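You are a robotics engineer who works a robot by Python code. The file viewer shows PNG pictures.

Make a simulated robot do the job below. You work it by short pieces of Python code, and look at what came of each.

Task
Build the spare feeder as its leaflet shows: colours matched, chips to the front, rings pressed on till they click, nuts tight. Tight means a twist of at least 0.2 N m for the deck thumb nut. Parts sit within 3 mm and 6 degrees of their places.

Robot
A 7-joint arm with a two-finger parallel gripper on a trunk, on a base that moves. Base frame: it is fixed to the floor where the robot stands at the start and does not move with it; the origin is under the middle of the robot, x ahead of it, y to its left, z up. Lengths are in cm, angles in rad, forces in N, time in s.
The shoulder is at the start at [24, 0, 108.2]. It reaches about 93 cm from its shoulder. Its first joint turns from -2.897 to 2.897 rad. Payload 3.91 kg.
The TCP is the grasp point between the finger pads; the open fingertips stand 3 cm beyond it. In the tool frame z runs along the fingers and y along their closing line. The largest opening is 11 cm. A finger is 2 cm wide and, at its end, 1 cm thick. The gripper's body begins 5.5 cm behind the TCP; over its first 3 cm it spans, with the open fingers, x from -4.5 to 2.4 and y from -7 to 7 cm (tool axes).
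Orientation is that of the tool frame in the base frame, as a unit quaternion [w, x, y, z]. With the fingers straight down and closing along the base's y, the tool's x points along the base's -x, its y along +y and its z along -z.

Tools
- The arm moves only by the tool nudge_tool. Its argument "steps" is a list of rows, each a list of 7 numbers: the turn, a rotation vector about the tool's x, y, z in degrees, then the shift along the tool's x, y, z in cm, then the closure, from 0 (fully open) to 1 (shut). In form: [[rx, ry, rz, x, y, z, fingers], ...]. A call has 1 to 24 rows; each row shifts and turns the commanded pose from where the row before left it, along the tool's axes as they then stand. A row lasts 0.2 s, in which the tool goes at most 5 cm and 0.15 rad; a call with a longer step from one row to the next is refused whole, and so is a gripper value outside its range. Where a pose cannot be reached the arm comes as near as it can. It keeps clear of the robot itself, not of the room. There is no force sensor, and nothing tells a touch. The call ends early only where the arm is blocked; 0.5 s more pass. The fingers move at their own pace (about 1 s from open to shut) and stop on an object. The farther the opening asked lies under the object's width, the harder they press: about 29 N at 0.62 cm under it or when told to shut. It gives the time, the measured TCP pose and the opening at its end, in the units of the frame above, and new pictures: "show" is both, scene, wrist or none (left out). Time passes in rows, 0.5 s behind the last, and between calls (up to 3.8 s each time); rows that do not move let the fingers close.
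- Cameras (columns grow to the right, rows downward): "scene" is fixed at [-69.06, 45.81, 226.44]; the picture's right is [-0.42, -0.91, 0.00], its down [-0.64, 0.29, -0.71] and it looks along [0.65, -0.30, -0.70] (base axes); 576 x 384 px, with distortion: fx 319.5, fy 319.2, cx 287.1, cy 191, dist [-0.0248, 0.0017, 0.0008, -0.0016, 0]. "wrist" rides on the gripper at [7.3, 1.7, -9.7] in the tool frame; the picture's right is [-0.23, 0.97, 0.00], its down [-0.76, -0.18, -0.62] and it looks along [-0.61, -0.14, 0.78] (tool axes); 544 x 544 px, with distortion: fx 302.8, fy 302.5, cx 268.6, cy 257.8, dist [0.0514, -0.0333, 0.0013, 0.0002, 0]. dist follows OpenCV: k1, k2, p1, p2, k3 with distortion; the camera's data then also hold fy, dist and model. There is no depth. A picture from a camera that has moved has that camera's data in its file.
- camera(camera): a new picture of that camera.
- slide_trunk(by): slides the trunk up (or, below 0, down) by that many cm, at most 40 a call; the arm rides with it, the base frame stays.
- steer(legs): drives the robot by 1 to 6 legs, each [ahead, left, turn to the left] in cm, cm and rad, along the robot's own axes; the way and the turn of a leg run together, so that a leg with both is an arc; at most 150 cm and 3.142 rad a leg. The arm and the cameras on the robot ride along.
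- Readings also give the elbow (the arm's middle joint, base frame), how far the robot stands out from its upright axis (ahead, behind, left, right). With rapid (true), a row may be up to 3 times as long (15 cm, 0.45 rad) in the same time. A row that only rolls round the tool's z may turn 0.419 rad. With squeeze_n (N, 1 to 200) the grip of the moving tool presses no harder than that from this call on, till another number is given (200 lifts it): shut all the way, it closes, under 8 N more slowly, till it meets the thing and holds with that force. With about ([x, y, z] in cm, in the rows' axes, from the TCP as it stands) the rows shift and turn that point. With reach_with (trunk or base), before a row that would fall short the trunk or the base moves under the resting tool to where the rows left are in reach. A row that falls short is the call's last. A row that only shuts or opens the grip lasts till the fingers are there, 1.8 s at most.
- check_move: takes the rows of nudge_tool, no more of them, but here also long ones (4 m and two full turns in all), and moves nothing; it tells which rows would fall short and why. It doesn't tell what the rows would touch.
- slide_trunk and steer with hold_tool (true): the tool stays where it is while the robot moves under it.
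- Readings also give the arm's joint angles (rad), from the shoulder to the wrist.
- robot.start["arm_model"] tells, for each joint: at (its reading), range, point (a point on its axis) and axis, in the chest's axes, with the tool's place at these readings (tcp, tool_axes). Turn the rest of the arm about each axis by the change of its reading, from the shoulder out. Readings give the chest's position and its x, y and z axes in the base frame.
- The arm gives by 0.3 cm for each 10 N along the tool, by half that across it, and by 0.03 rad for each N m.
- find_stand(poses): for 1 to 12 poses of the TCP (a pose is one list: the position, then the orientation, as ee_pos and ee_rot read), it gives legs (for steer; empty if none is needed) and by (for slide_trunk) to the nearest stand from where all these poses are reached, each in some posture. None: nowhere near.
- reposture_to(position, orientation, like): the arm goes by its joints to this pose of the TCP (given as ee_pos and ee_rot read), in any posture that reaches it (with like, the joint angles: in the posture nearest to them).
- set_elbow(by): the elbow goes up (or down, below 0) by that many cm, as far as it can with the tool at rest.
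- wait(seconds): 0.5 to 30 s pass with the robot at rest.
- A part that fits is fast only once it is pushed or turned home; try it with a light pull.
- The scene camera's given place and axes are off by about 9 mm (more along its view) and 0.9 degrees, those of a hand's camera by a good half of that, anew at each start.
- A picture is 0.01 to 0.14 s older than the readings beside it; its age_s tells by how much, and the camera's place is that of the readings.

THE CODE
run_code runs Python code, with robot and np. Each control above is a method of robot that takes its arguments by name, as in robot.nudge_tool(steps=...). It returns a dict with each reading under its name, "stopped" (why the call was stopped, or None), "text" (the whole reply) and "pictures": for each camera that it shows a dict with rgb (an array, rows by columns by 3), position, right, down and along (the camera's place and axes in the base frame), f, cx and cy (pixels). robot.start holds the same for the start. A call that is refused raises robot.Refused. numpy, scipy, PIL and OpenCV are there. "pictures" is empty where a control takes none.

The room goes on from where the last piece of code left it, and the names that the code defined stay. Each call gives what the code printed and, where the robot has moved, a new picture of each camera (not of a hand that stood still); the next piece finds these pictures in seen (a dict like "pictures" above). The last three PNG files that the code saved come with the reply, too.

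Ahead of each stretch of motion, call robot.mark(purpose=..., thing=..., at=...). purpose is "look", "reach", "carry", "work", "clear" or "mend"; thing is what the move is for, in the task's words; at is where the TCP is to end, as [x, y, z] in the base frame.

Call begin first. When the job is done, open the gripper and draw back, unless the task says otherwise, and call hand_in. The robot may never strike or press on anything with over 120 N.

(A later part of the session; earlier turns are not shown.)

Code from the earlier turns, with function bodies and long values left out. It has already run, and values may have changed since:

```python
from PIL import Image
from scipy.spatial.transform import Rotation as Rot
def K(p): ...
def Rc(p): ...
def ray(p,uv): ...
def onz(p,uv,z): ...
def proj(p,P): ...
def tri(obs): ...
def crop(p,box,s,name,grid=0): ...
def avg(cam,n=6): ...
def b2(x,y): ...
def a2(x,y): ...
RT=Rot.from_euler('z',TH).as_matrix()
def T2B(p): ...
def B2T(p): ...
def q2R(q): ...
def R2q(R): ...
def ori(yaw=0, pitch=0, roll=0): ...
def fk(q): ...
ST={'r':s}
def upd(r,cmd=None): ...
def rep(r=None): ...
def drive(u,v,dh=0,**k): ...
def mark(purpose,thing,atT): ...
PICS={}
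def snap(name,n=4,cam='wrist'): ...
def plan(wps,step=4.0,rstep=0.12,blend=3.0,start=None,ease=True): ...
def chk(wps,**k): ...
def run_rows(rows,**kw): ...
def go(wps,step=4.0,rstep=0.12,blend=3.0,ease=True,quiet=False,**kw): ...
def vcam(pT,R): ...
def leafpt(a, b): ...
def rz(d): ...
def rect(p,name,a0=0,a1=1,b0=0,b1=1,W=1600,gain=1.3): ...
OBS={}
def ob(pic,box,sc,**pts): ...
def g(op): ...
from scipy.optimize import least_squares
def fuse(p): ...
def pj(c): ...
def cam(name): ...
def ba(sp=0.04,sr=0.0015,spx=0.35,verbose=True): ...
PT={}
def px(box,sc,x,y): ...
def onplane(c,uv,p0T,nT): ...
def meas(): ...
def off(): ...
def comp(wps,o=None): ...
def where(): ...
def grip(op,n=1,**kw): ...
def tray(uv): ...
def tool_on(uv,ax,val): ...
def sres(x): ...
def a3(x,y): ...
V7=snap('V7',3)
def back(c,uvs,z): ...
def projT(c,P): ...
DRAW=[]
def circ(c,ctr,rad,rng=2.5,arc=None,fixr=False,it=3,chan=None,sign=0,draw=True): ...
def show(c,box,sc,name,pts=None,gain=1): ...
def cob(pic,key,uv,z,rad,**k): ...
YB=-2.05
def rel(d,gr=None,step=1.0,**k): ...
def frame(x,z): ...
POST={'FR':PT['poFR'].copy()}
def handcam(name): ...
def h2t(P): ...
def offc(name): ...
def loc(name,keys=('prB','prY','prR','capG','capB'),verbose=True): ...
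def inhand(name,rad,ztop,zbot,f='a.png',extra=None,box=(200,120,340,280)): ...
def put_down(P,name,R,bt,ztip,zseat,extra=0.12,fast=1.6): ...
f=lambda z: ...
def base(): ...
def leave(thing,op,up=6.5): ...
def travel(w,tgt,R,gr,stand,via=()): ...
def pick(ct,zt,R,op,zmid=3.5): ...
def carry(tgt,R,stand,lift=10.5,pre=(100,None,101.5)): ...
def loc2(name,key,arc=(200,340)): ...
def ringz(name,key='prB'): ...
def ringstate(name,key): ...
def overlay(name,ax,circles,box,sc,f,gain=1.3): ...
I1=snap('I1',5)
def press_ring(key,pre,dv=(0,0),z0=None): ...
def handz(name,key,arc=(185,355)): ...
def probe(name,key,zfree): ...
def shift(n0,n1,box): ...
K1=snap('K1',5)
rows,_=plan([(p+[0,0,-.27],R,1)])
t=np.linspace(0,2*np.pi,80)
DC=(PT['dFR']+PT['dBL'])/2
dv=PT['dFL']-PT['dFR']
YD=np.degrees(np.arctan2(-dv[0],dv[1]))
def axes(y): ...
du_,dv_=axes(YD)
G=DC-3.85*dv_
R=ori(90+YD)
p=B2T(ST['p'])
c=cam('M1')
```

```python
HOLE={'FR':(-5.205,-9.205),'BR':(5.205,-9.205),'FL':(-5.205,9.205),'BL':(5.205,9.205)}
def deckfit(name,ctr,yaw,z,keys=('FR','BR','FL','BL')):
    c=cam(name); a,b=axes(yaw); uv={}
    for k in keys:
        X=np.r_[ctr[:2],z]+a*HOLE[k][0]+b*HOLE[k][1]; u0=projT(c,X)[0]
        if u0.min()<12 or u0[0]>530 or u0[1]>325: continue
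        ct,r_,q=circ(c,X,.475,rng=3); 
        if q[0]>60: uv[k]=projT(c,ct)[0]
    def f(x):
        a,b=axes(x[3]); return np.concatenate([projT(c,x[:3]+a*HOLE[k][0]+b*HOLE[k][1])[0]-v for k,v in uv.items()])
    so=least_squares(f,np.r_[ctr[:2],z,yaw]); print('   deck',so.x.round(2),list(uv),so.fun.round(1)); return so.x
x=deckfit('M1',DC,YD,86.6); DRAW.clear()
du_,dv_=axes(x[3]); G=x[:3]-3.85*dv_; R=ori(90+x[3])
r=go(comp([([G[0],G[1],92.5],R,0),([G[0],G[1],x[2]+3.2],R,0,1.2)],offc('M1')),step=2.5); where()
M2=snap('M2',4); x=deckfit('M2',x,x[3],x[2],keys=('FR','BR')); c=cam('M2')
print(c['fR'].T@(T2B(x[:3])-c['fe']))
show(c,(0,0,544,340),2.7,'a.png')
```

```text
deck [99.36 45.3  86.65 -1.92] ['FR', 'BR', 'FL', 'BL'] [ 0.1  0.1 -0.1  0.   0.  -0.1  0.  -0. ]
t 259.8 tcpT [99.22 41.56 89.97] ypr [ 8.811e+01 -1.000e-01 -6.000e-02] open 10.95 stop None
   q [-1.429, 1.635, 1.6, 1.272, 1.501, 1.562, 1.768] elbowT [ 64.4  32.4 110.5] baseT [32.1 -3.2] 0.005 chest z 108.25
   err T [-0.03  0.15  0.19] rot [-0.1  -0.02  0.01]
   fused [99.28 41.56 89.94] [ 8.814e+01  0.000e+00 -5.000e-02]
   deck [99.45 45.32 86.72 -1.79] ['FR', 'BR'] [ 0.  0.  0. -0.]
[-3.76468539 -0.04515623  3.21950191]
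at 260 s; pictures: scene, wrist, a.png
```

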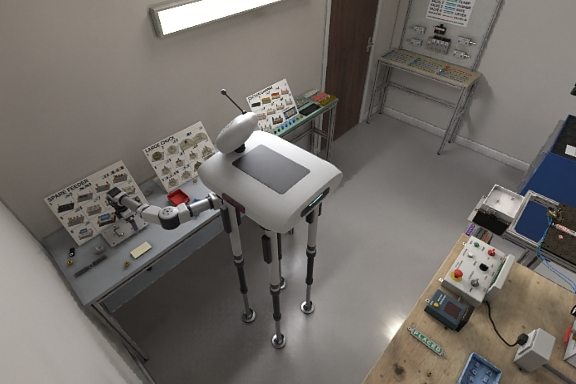

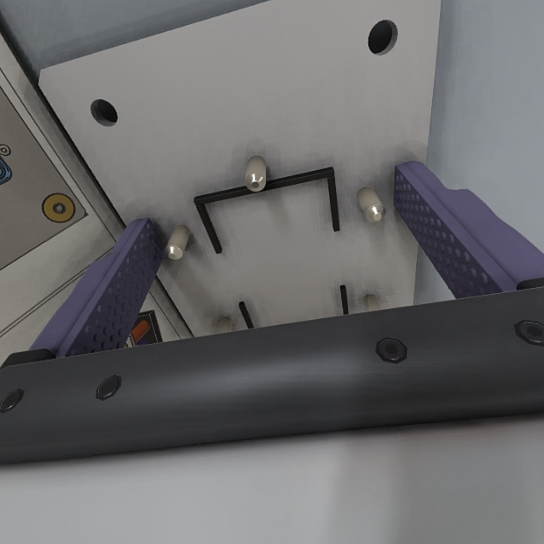

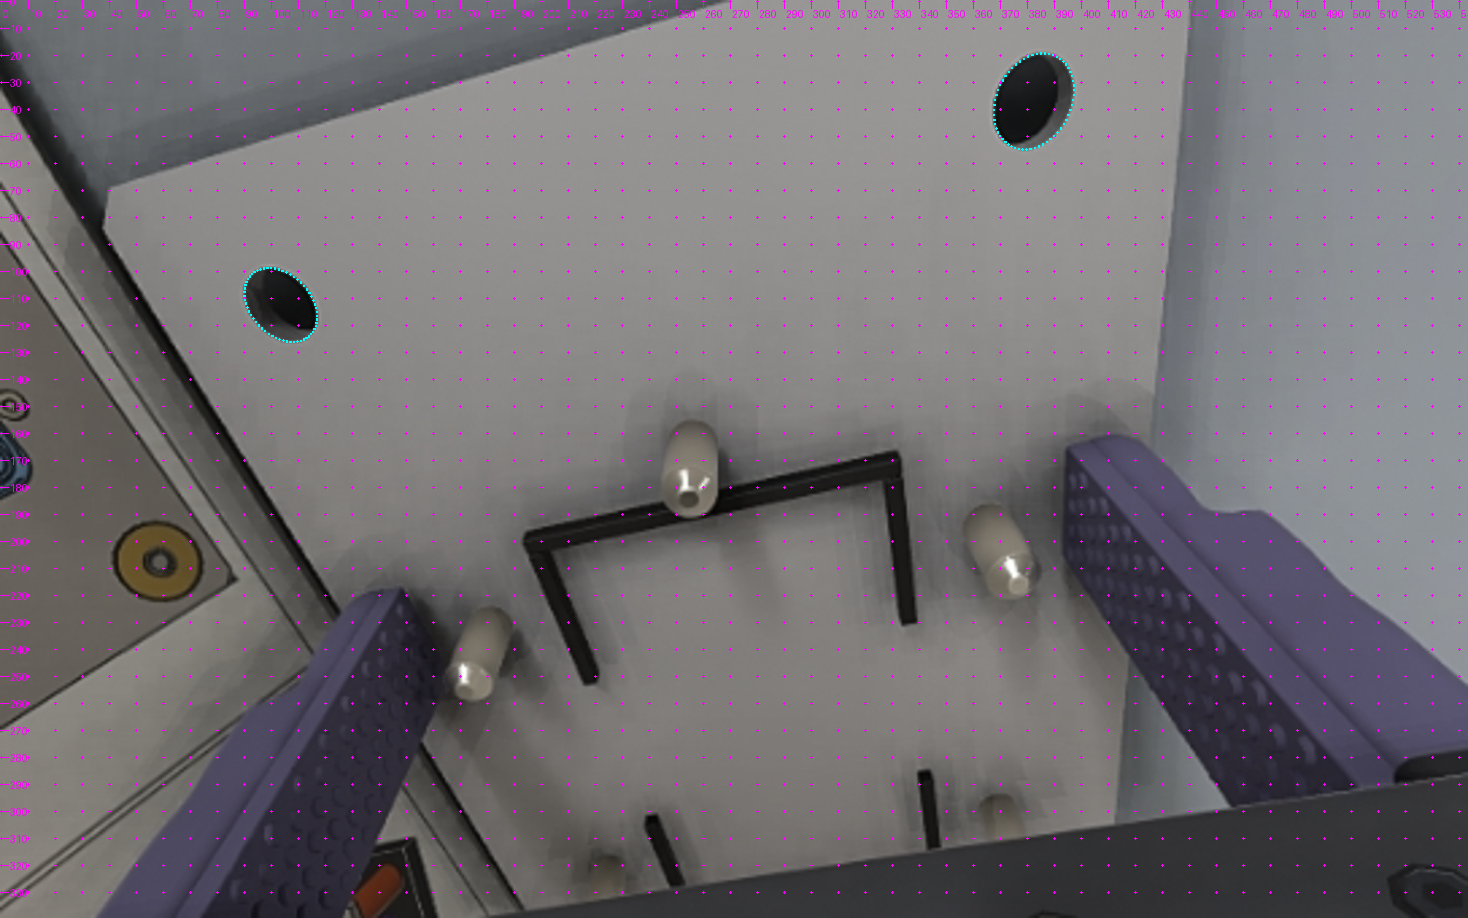

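```python
def deckhand(name,x0=(-3.76,0,3.0)):
    """deck in the tool frame, with its tilt, from two holes and the fence"""
    h=handcam(name); out={}
    for k in ['FR','BR']:
        X=np.array([-(x0[0]+9.205),x0[1]-HOLE[k][0],-x0[2]]); ct,r_,q=circ(h,X,.475,rng=5); out[k]=projT(h,ct)[0]
    def f(x):
        a=np.array([np.sin(x[3]),np.cos(x[3]),0]); return np.concatenate([projT(h,x[:3]-a*HOLE[k][0])[0]-v for k,v in out.items()])
    so=least_squares(f,[-(x0[0]+9.205),0,-x0[2],0]); print('   right holes mid (tool)',h2t(so.x[:3]).round(3),'yaw',np.degrees(so.x[3]).round(2),{k:v.round(1) for k,v in out.items()}); return h2t(so.x[:3]),so.x[3]
deckhand('M2',(-3.76,0,3.22)); DRAW.clear()
rows,_=plan([(B2T(ST['p'])+[0.03,0,-.34],ST['R'],0)]); r=run_rows(rows+[[0,0,0,0,0,0,1]]); rep(); where()
M3=snap('M3',3); deckhand('M3'); DRAW.clear()
mark('carry','deck',[111.2,-56.4,94.2])
r=rel([0,0,3],step=1.0); where()
M4=snap('M4',3); deckhand('M4')
show(handcam('M4'),(0,0,544,340),2.7,'a.png')
S5=avg('scene',6); crop(S5,(80,180,170,260),12,'b.png',10)
```

```text
right holes mid (tool) [ 5.44  -0.055  3.22 ] yaw -0.06 {'FR': array([382.3,  37.5]), 'BR': array([103.6, 112.8])}
t 261.3 tcpT [99.32 41.47 89.61] ypr [ 8.811e+01 -1.000e-01 -6.000e-02] open 9.69 stop None
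   q [-1.429, 1.632, 1.604, 1.272, 1.503, 1.557, 1.768] elbowT [ 64.   32.1 110.2] baseT [32.1 -3.2] 0.005 chest z 108.26
   fused [99.3  41.47 89.6 ] [ 8.808e+01 -2.000e-02 -1.000e-02]
   right holes mid (tool) [5.421 0.028 2.938] yaw 0.12 {'FR': array([387.4,  38.6]), 'BR': array([102.5, 114.2])}
t 262.7 tcpT [99.18 41.42 92.35] ypr [ 8.795e+01 -2.500e-01 -3.000e-02] open 9.69 stop None
   q [-1.424, 1.67, 1.576, 1.26, 1.471, 1.599, 1.773] elbowT [ 64.5  32.  111.6] baseT [32.1 -3.2] 0.005 chest z 108.25
   err T [-0.11  0.01 -0.09] rot [-0.26  0.01 -0.15]
   fused [99.22 41.43 92.41] [ 8.8e+01 -2.6e-01  5.0e-02]
   right holes mid (tool) [5.426 0.029 2.913] yaw 0.13 {'FR': array([387.7,  38.5]), 'BR': array([102.1, 114.2])}
at 263 s; pictures: scene, wrist, a.png, b.png
```

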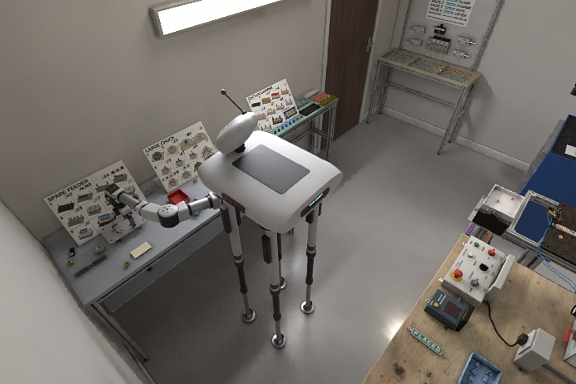

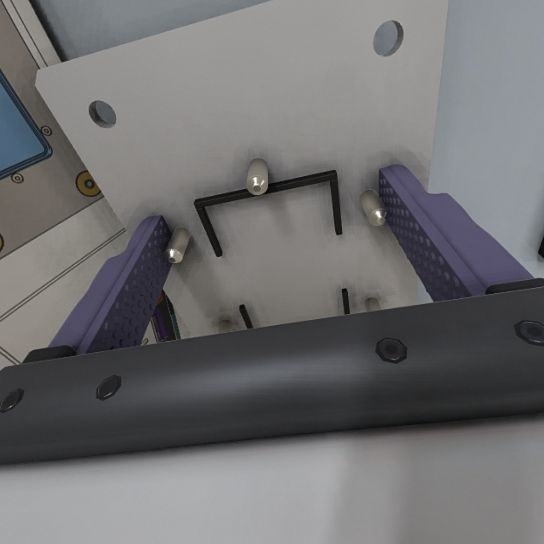

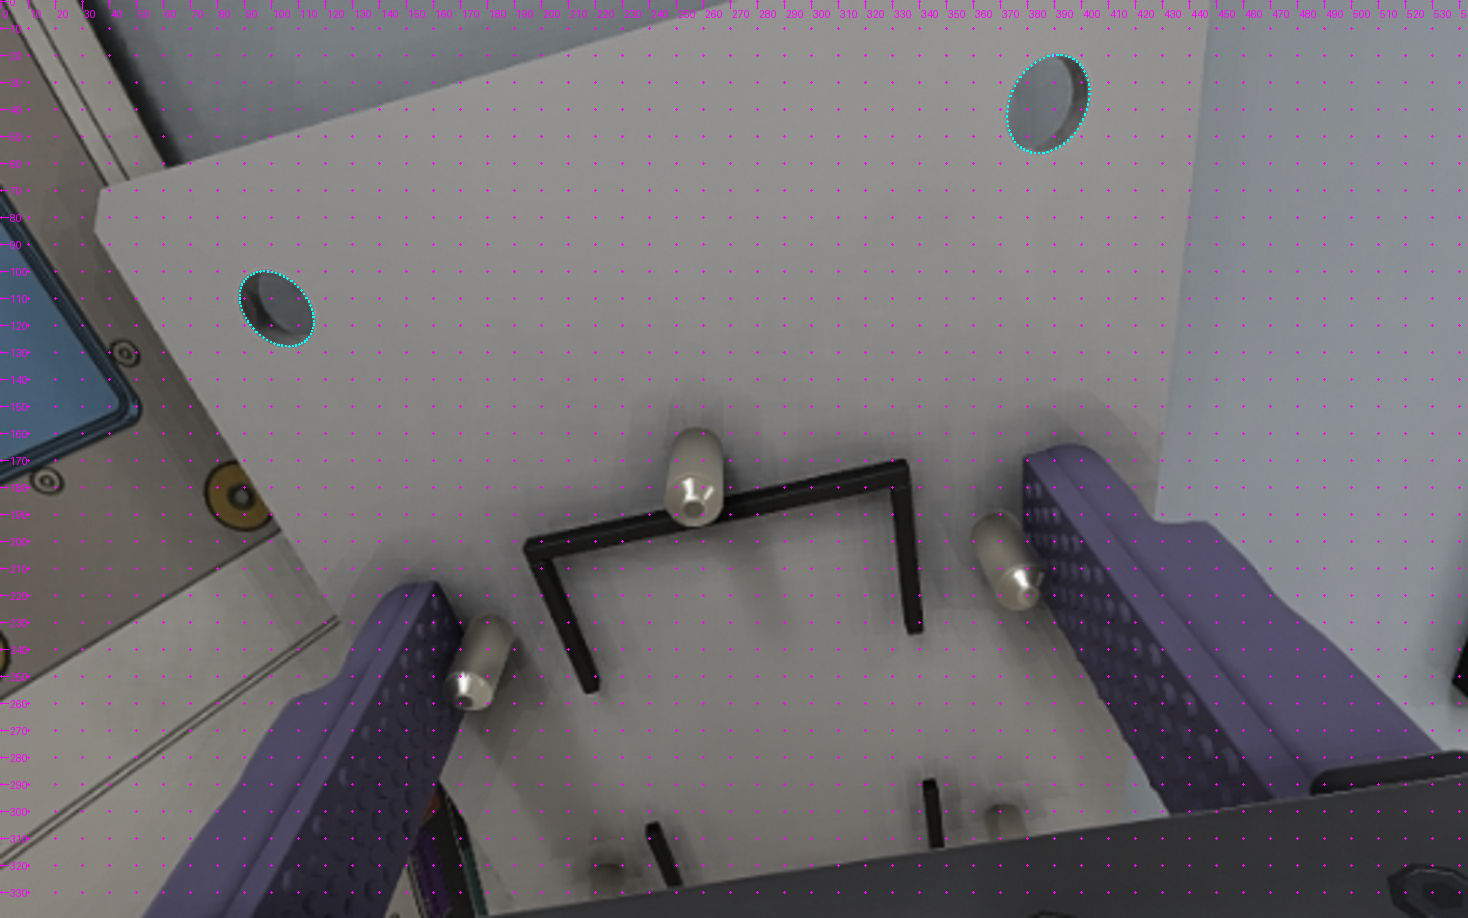

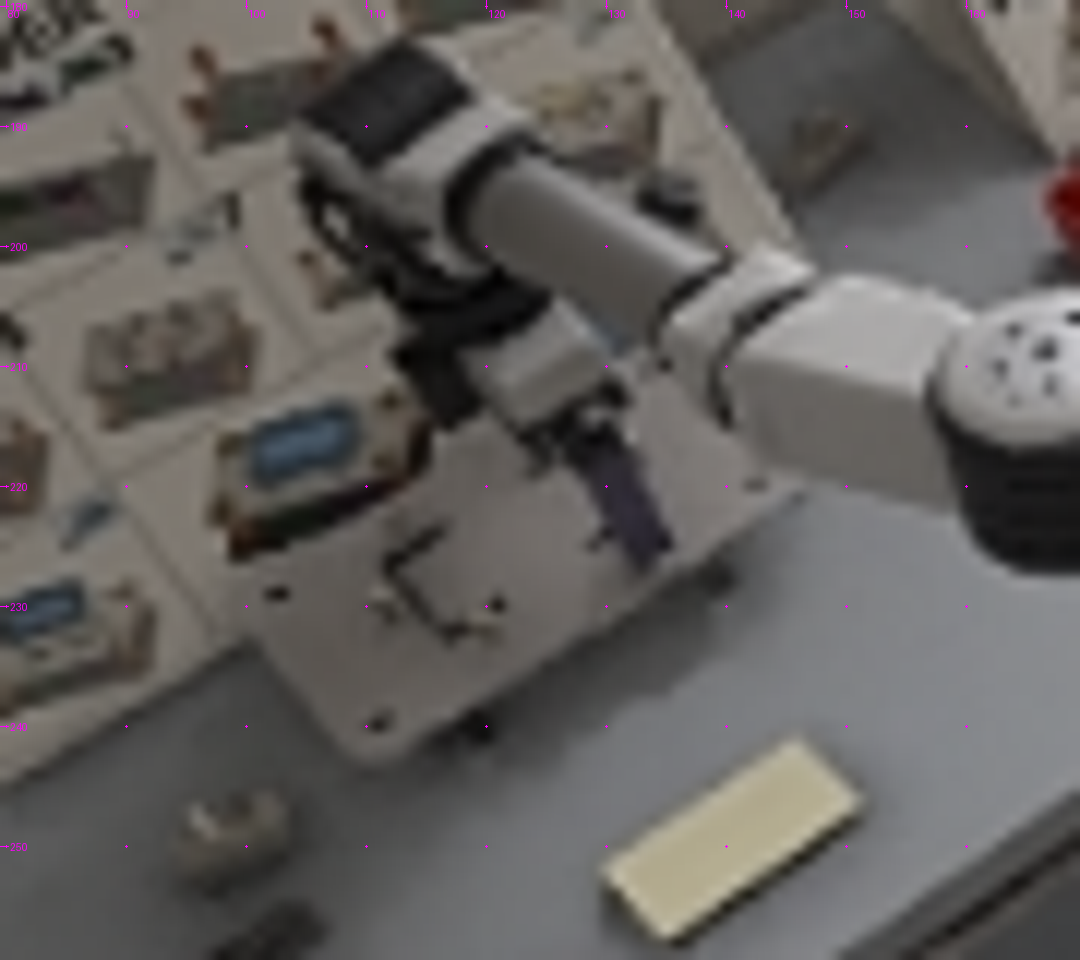

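```python
for k in ['poFR','prB','prY','prR','capG','capB']: print(k,PT[k].round(2))
for k,n in [('poFL','D2'),('poBR','D5'),('poBL','E2')]:
    ba_=back(cam(n),[OBS[k][n]],PT['poFR'][2])[0]; print(k,ba_.round(2)); POST[k[2:]]=ba_
POST['FR']=PT['poFR'].copy()
BC=np.mean(list(POST.values()),0)
def fitrect(x):
    a,b=axes(x[2]); return np.concatenate([(np.r_[x[:2],0]+a*HOLE[k][0]+b*HOLE[k][1]-POST[k])[:2] for k in POST])
so=least_squares(fitrect,[BC[0],BC[1],YB]); print(so.x,so.fun.round(2)); BX=so.x
bu,bv=axes(BX[2]); R=ori(90+BX[2]-0.0)
Gt=np.r_[BX[:2],0]-3.78*bv
p=B2T(ST['p'])
stand=np.array([33,-28,0]); t=np.array([98,-54,100])-stand+base()
r=go([(p+[-1,-1,7],ST['R'],1,2.5),(t,ST['R'],1)],step=4,blend=5)
r=drive(33,-28)
r=go(comp([([Gt[0],Gt[1],99],R,1)]),step=3); where()
M5=snap('M5',5); loc('M5',keys=('capG','capB')); deckhand('M5'); DRAW.clear()
c=cam('M5'); show(c,(0,0,544,340),2.7,'a.png',projT(c,list(POST.values())))
```

```text
poFR [105.78 -61.64  92.58]
prB [113.12 -57.48  86.47]
prY [113.3  -52.7   86.48]
prR [113.5  -47.86  86.42]
capG [ 94.84 -50.96  88.22]
capB [ 94.99 -46.45  88.22]
poFL [106.41 -43.27  92.58]
poBR [116.16 -62.01  92.58]
poBL [116.74 -43.6   92.58]
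[111.27175948 -52.62761762  -1.89429492] [-0.02 -0.02 -0.03  0.01  0.01  0.01  0.04  0.  ]
t 267.5 tcpT [ 96.99 -29.25 100.08] ypr [8.811e+01 3.000e-02 1.600e-01] open 9.69 stop None
   q [-0.363, 1.918, 1.52, 1.794, 1.222, 1.543, 0.173] elbowT [ 88.8   6.1 120.6] baseT [32.1 -3.2] 0.005 chest z 108.14
   err T [-0.13 -0.01  0.08] rot [0.03 0.19 0.01]
t 270.2 tcpT [ 97.66 -54.4  100.08] ypr [8.77e+01 3.00e-02 1.60e-01] open 9.69 stop None
   q [-0.365, 1.916, 1.52, 1.796, 1.222, 1.543, 0.175] elbowT [ 89.7 -19.4 120.4] baseT [ 32.7 -27.7] -0.001 chest z 108.14
t 271.9 tcpT [111.31 -56.6   99.07] ypr [87.95  0.22 -0.13] open 9.69 stop None
   q [-0.152, 1.84, 1.627, 1.244, 1.3, 1.604, 0.515] elbowT [ 91.9 -26.1 117.2] baseT [ 32.7 -27.7] -0.001 chest z 108.14
   err T [ 0.13 -0.24  0.08] rot [ 0.23 -0.14 -0.15]
   fused [111.22 -56.57  99.05] [ 8.803e+01  2.100e-01 -8.000e-02]
   loc [[0.1, -0.04, 0.0]] [111.32 -56.61  99.05]
   right holes mid (tool) [5.433 0.03  2.883] yaw 0.13 {'FR': array([388. ,  38.3]), 'BR': array([101.7, 114.2])}
at 272 s; pictures: scene, wrist, a.png
```

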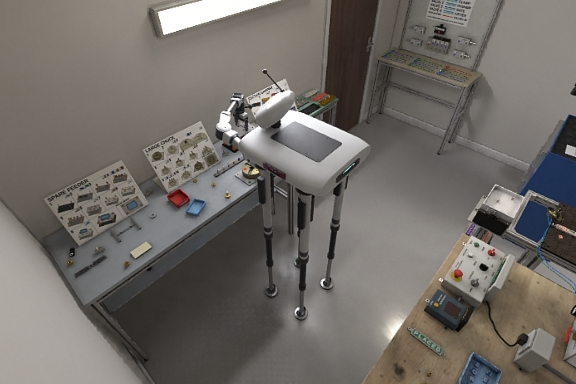

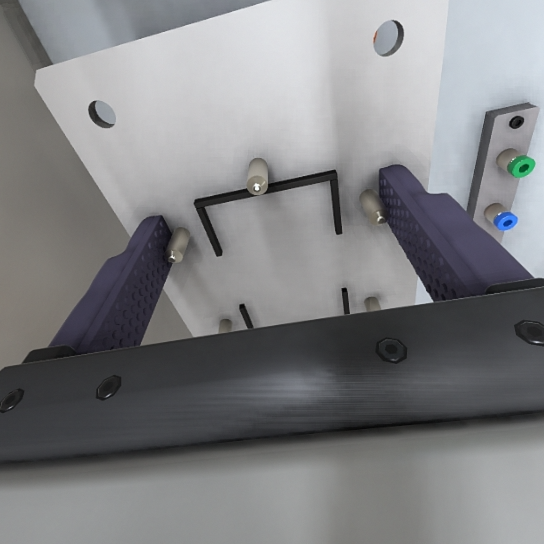

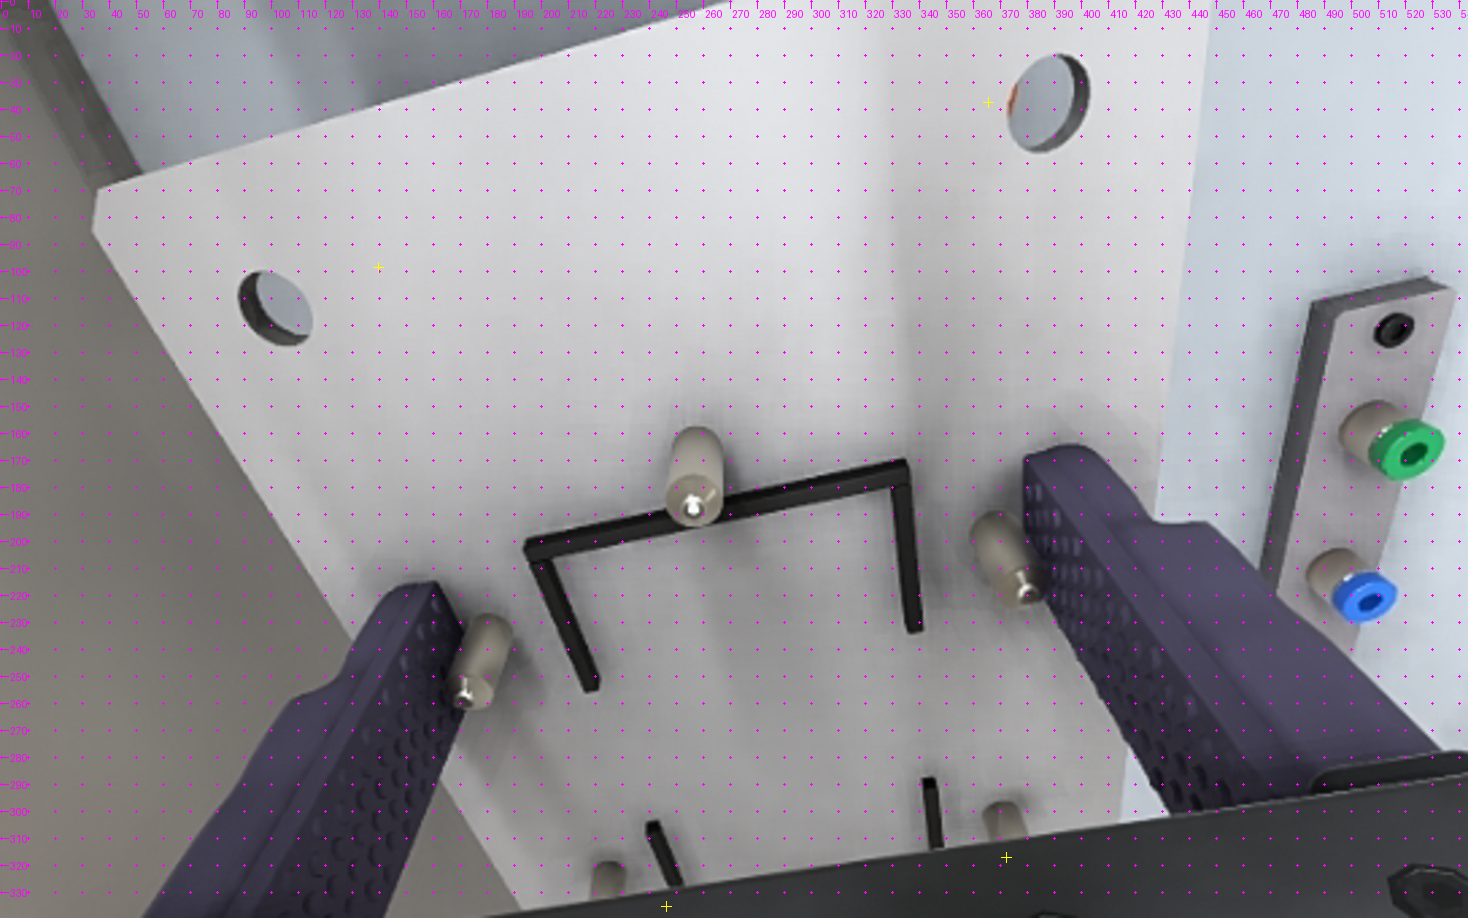

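```python
mid=np.array([5.433,.03,2.883]); tilt=(2.938-2.883)/5.7
Rd=ori(90+BX[2]+.13,np.degrees(tilt))
def deck_target(ztop): return np.r_[BX[:2],ztop]-9.205*bv-RT.T@Rd@mid
r=go(comp([(deck_target(93.35),Rd,1)],offc('M5')),step=1.0); where()
M6=snap('M6',5); deckhand('M6',(-3.77,0,2.9)); DRAW.clear()
c=cam('M6'); t=np.linspace(0,2*np.pi,80)
for k in ['FR','BR']:
    for z,rad in [(92.58,.3),(92.48,.4)]: DRAW.append((None,projT(c,np.c_[POST[k][0]+rad*np.cos(t),POST[k][1]+rad*np.sin(t),z+0*t])))
D_=list(DRAW); show(c,(355,5,420,70),12,'a.png'); DRAW.extend(D_); show(c,(75,85,140,145),12,'b.png')
print(B2T(c['fe']+c['fR']@mid),(POST['FR']+POST['BR'])/2)
```

```text
t 273.2 tcpT [110.94 -56.36  96.3 ] ypr [88.11  0.38 -0.16] open 9.69 stop None
   q [-0.166, 1.808, 1.651, 1.283, 1.325, 1.569, 0.496] elbowT [ 91.9 -26.  116.2] baseT [ 32.7 -27.7] -0.001 chest z 108.19
   err T [-0.08 -0.19  0.08] rot [ 0.04 -0.25 -0.2 ]
   fused [110.94 -56.32  96.3 ] [ 8.811e+01  4.400e-01 -8.000e-02]
   right holes mid (tool) [5.433 0.029 2.88 ] yaw 0.13 {'FR': array([388. ,  38.3]), 'BR': array([101.7, 114.3])}
[110.73637486 -61.72545067  93.3740324 ] [110.97033208 -61.82069265  92.58273983]
at 273 s; pictures: scene, wrist, a.png, b.png
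```

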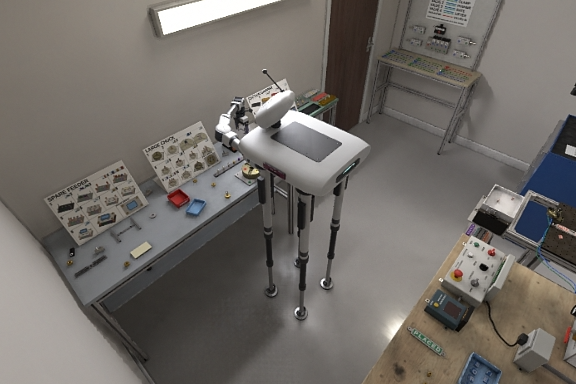

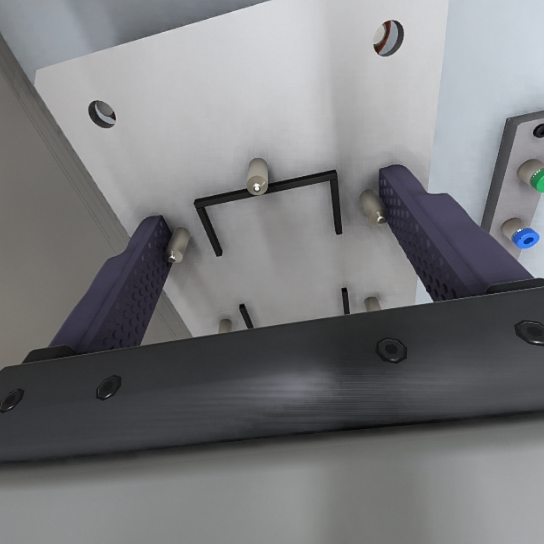

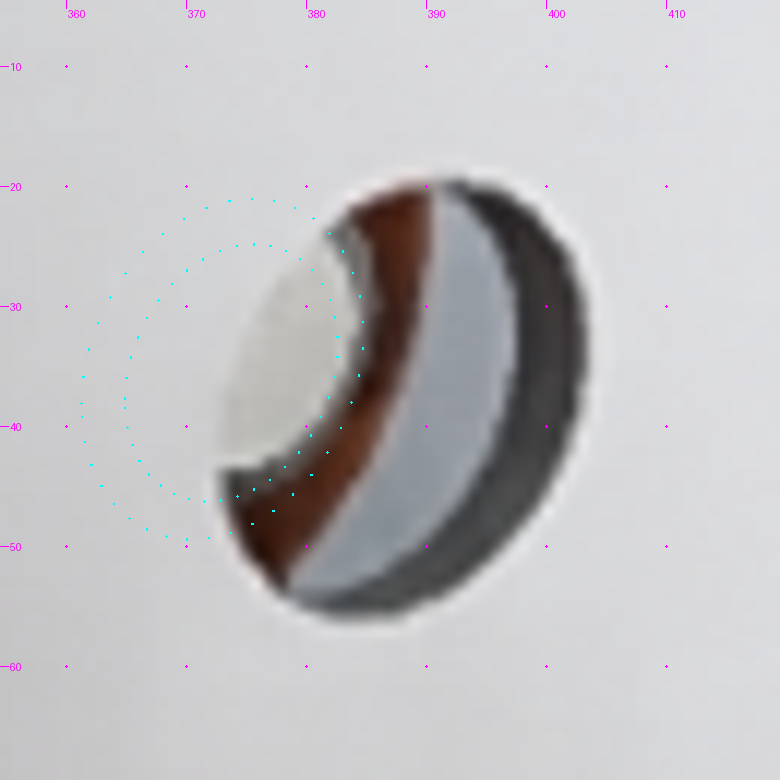

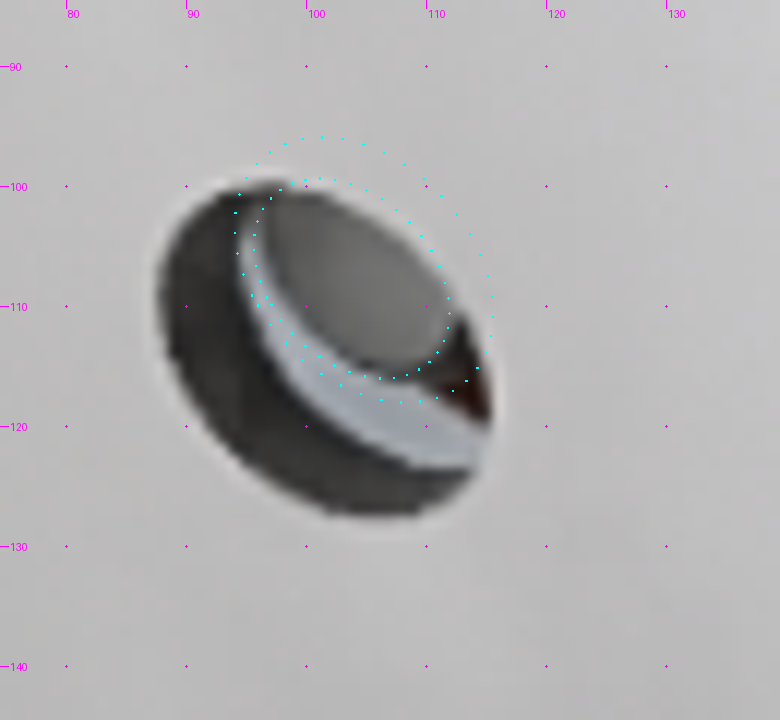

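```python
def thru(name,arcs={'FR':(95,215),'BR':(20,170)}):
    c=cam(name); h=handcam(name); out={}
    for k in ['FR','BR']:
        ct,_,q=circ(c,POST[k],.3,rng=3,arc=arcs[k],fixr=True,sign=-1)
        hc,_,_=circ(h,[-5.433,.03-HOLE[k][0],-2.88],.475,rng=2,draw=False); H=B2T(c['fe']+c['fR']@h2t(hc))
        out[k]=ct-H; print('  ',k,'post-hole',(ct-H).round(3),q)
    d=(out['FR']+out['BR'])/2; dy=np.degrees((out['BR']-out['FR'])@bv/10.41); print('   shift',d.round(3),'turn',round(dy,2))
    D_=list(DRAW); show(c,(355,5,420,70),9,'a.png'); DRAW.extend(D_); show(c,(75,85,140,145),9,'b.png'); return d,dy
d,dy=thru('M6')
```

```text
FR post-hole [ 0.193 -0.149 -0.787] (120, 0.004)
   BR post-hole [ 0.124 -0.133 -0.802] (85, 0.009)
   shift [ 0.159 -0.141 -0.794] turn 0.08
at 273 s; pictures: a.png, b.png
```

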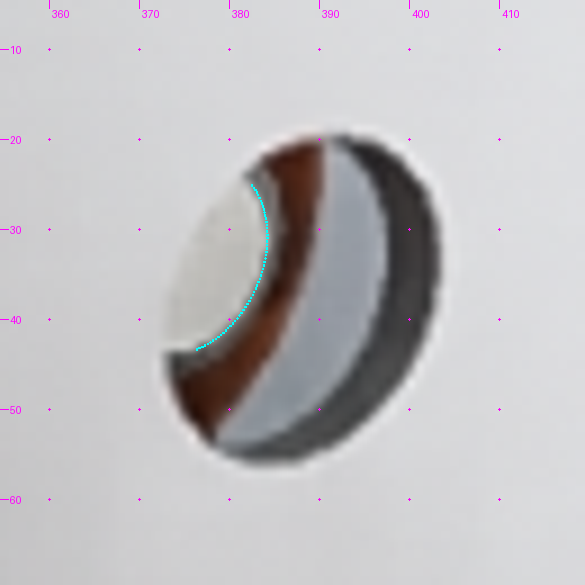

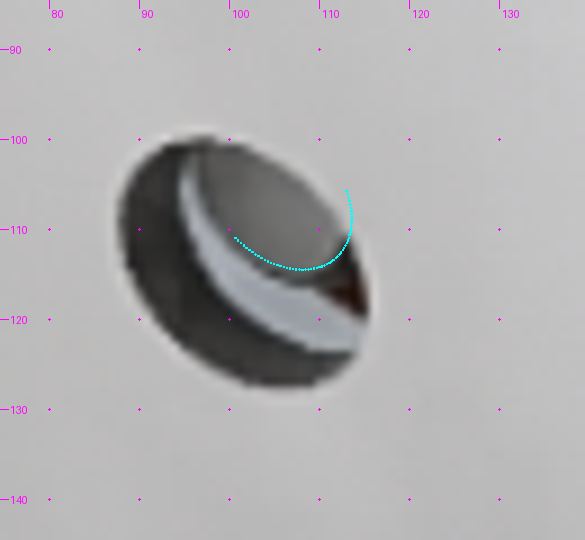

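```python
Rz=lambda d:Rot.from_euler('z',d,degrees=True).as_matrix()
r=go([(B2T(ST['p'])+[.22,-.17,-.15],Rz(.1)@ST['R'],1)]); where()
M7=snap('M7',5); d,dy=thru('M7',{'FR':(90,230),'BR':(0,170)})
```

```text
t 274.5 tcpT [111.27 -56.29  96.09] ypr [88.11  0.38 -0.16] open 9.69 stop None
   q [-0.159, 1.805, 1.655, 1.272, 1.328, 1.567, 0.501] elbowT [ 91.8 -25.9 116.1] baseT [ 32.7 -27.7] -0.001 chest z 108.19
   err T [0.02 0.04 0.02] rot [ 0.04 -0.25 -0.3 ]
   fused [111.28 -56.39  96.06] [88.1   0.39 -0.11]
   FR post-hole [ 0.013 -0.022 -0.551] (120, 0.003)
   BR post-hole [-0.123  0.011 -0.572] (70, 0.007)
   shift [-0.055 -0.006 -0.561] turn 0.16
at 275 s; pictures: scene, wrist, a.png, b.png
```

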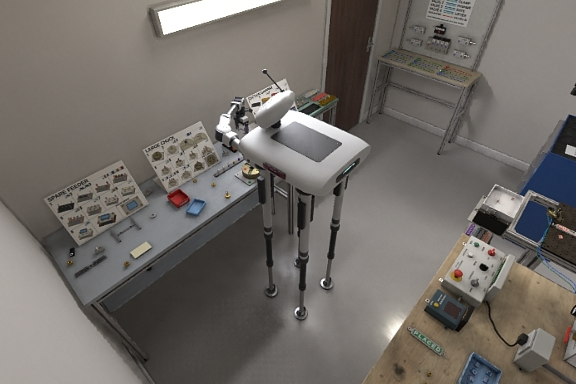

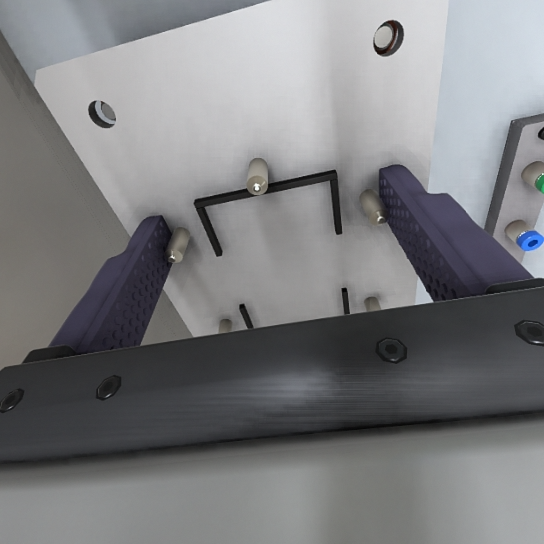

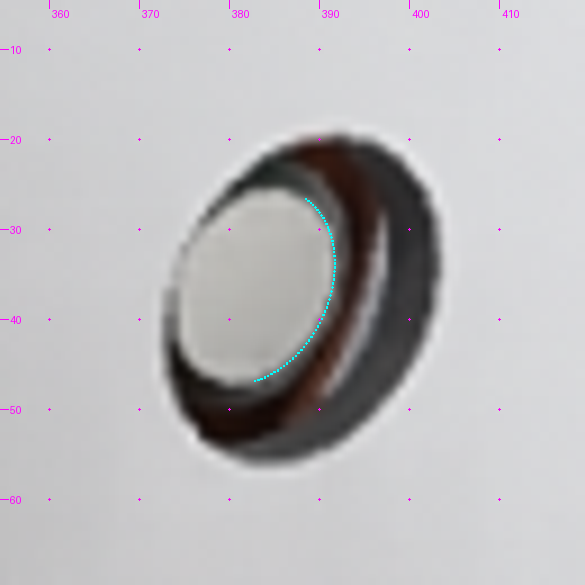

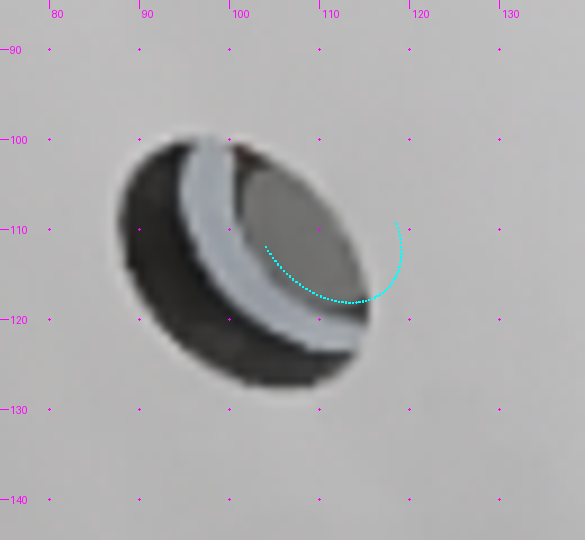

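```python
mark('work','deck',[111.2,-56.4,94.1])
r=go([(B2T(ST['p'])+[-.03,0,-.9],Rz(.12)@ST['R'],1)],step=.3); where()
M8=snap('M8',3); m,yw=deckhand('M8',(-3.77,0,2.9)); DRAW.clear()
z=B2T(cam('M8')['fe'])[2]
if abs(z-95.16)<.17 and abs(m[2]-2.88)<.06:
    r=rel([0,0,-1.2],step=.4); where()
    M9=snap('M9',3); m,yw=deckhand('M9',(-3.77,0,2.9)); DRAW.clear()
```

```text
t 276.0 tcpT [111.28 -56.34  95.25] ypr [ 8.827e+01  1.600e-01 -3.000e-02] open 9.69 stop None
   q [-0.161, 1.792, 1.662, 1.276, 1.333, 1.555, 0.496] elbowT [ 92.1 -25.7 115.6] baseT [ 32.7 -27.7] -0.001 chest z 108.19
   err T [ 0.06 -0.01  0.08] rot [-0.18 -0.12 -0.26]
   fused [111.26 -56.38  95.22] [8.829e+01 2.500e-01 3.000e-02]
   right holes mid (tool) [5.434 0.031 2.876] yaw 0.13 {'FR': array([388.1,  38.3]), 'BR': array([101.7, 114.3])}
t 276.9 tcpT [111.2  -56.44  94.27] ypr [ 8.827e+01  7.300e-01 -6.000e-02] open 9.69 stop None
   q [-0.159, 1.782, 1.672, 1.279, 1.344, 1.546, 0.492] elbowT [ 92.3 -26.  115.6] baseT [ 32.7 -27.7] -0.001 chest z 108.22
   err T [-0.01 -0.1   0.3 ] rot [ 0.4  -0.16 -0.26]
   fused [111.24 -56.39  94.34] [ 8.834e+01  7.300e-01 -5.000e-02]
   right holes mid (tool) [5.433 0.03  2.881] yaw 0.13 {'FR': array([388. ,  38.4]), 'BR': array([101.7, 114.2])}
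at 277 s; pictures: scene, wrist
```

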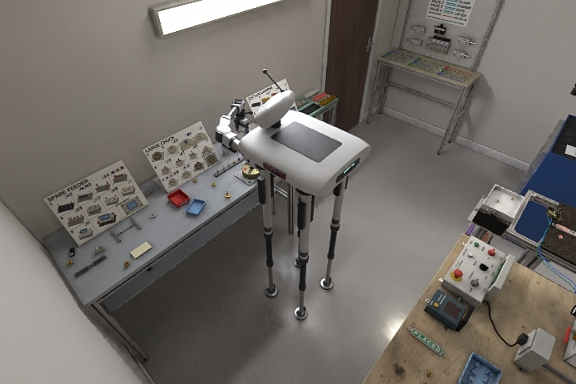

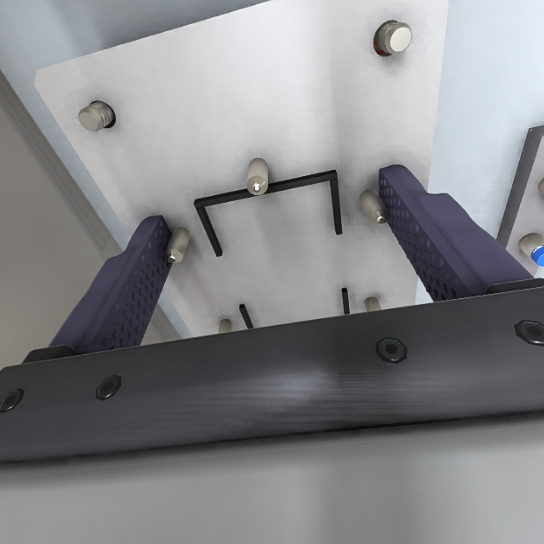

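```python
w=leave('deck',11,6)
for n,k,uv in [('V6','nutA',None),('K1','nutA',None),('V8','nutB',None),('V9','nutB',(122.5,259)),('V7','nut4',(377,145)),('w1','nut3',(94,234)),('w0','row1',(312,269)),('w0','row2',(283,284)),('w0','row3',(255.5,295.5))]:
    uv=uv or OBS[k][n]; c=cam(n)
    a,ra,qa=circ(c,back(c,[uv],86.4)[0],.42,rng=1.5,draw=False); b,rb,qb=circ(c,a,1.45 if not k.startswith('row') else 1.3,rng=3,draw=False)
    print(n,k,a.round(2),'hole r',round(ra,2),'outer r',round(rb,2),qb)
ims=[]
for n,(x,y) in [('V6',(481,73)),('V9',(125,255)),('V7',(377,143)),('w1',(94,232)),('w0',(312,267)),('w0',(283,282))]:
    ims.append(np.array(Image.fromarray(PICS[n]['rgb'][y-28:y+28,x-28:x+28].astype(np.uint8)).resize((448,448),Image.BICUBIC)))
Image.fromarray(np.concatenate([np.concatenate(ims[:3],1),np.concatenate(ims[3:],1)],0)).save('a.png')
crop(V7,(0,0,240,330),4,'b.png')
```

```text
grip 10.97 t 277.7
V6 nutA [77.69 56.57 86.4 ] hole r 0.44 outer r 1.31 (94, 0.009)
K1 nutA [77.64 56.6  86.4 ] hole r 0.43 outer r 1.31 (69, 0.024)
V8 nutB [100.86  75.77  86.4 ] hole r 0.43 outer r 1.31 (90, 0.01)
V9 nutB [100.94  75.76  86.4 ] hole r 0.45 outer r 1.32 (109, 0.007)
V7 nut4 [ 89.85 -10.36  86.4 ] hole r 0.44 outer r 1.39 (50, 0.026)
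w1 nut3 [101.81  -4.81  86.4 ] hole r 0.41 outer r 1.26 (94, 0.016)
w0 row1 [ 74.25 -48.41  86.4 ] hole r 0.31 outer r 1.29 (66, 0.021)
w0 row2 [ 74.07 -53.92  86.4 ] hole r 0.26 outer r 1.21 (72, 0.019)
w0 row3 [ 73.9 -59.4  86.4] hole r 0.28 outer r 1.22 (42, 0.019)
at 278 s; pictures: scene, wrist, a.png, b.png
```

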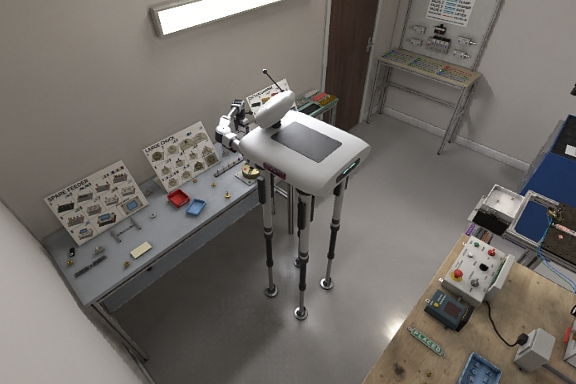

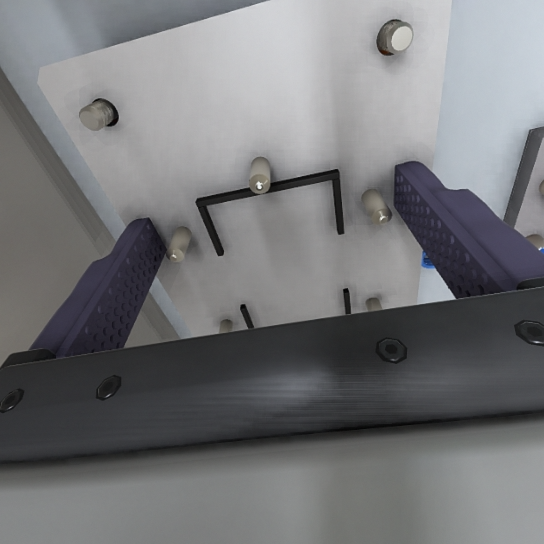

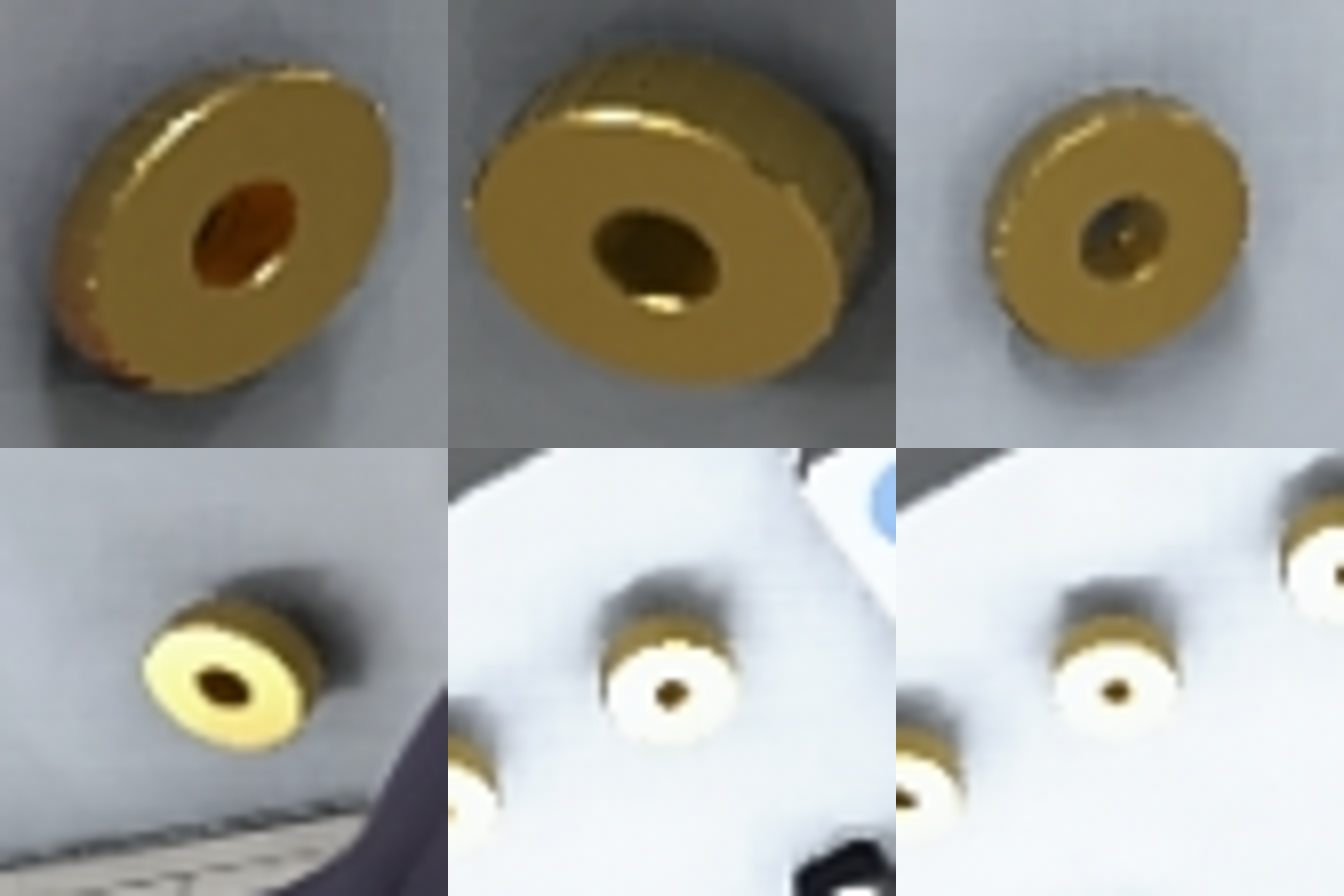

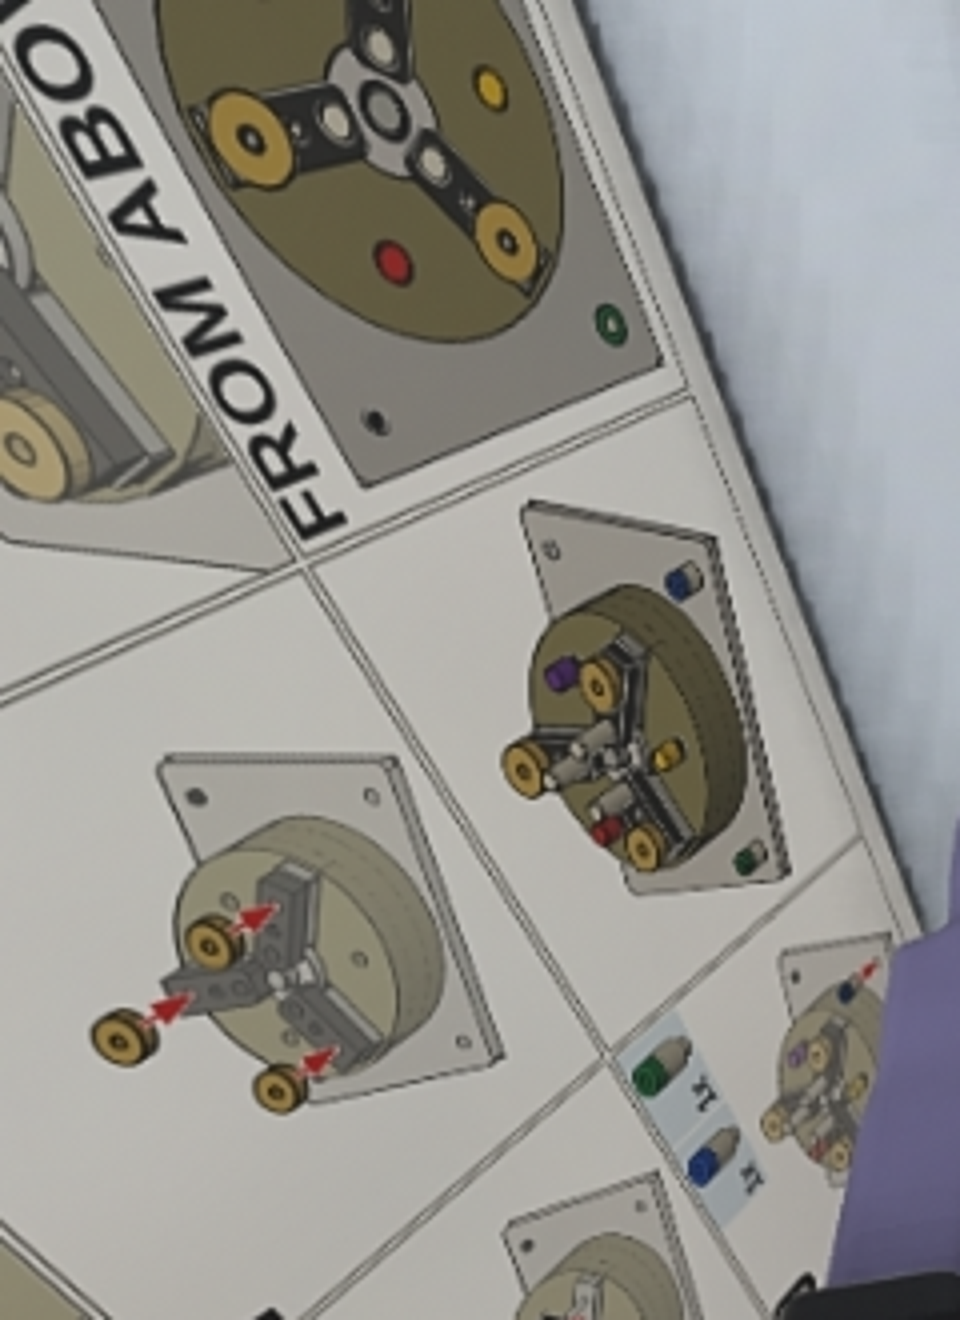

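```python
crop(PICS['L1'],(0,0,544,544),2,'a.png',50)
crop(PICS['K1'],(0,0,544,544),2,'b.png',50)
crop(PICS['V2'],(0,0,544,544),2,'c.png',50)
```

```text
at 278 s; pictures: a.png, b.png, c.png
```

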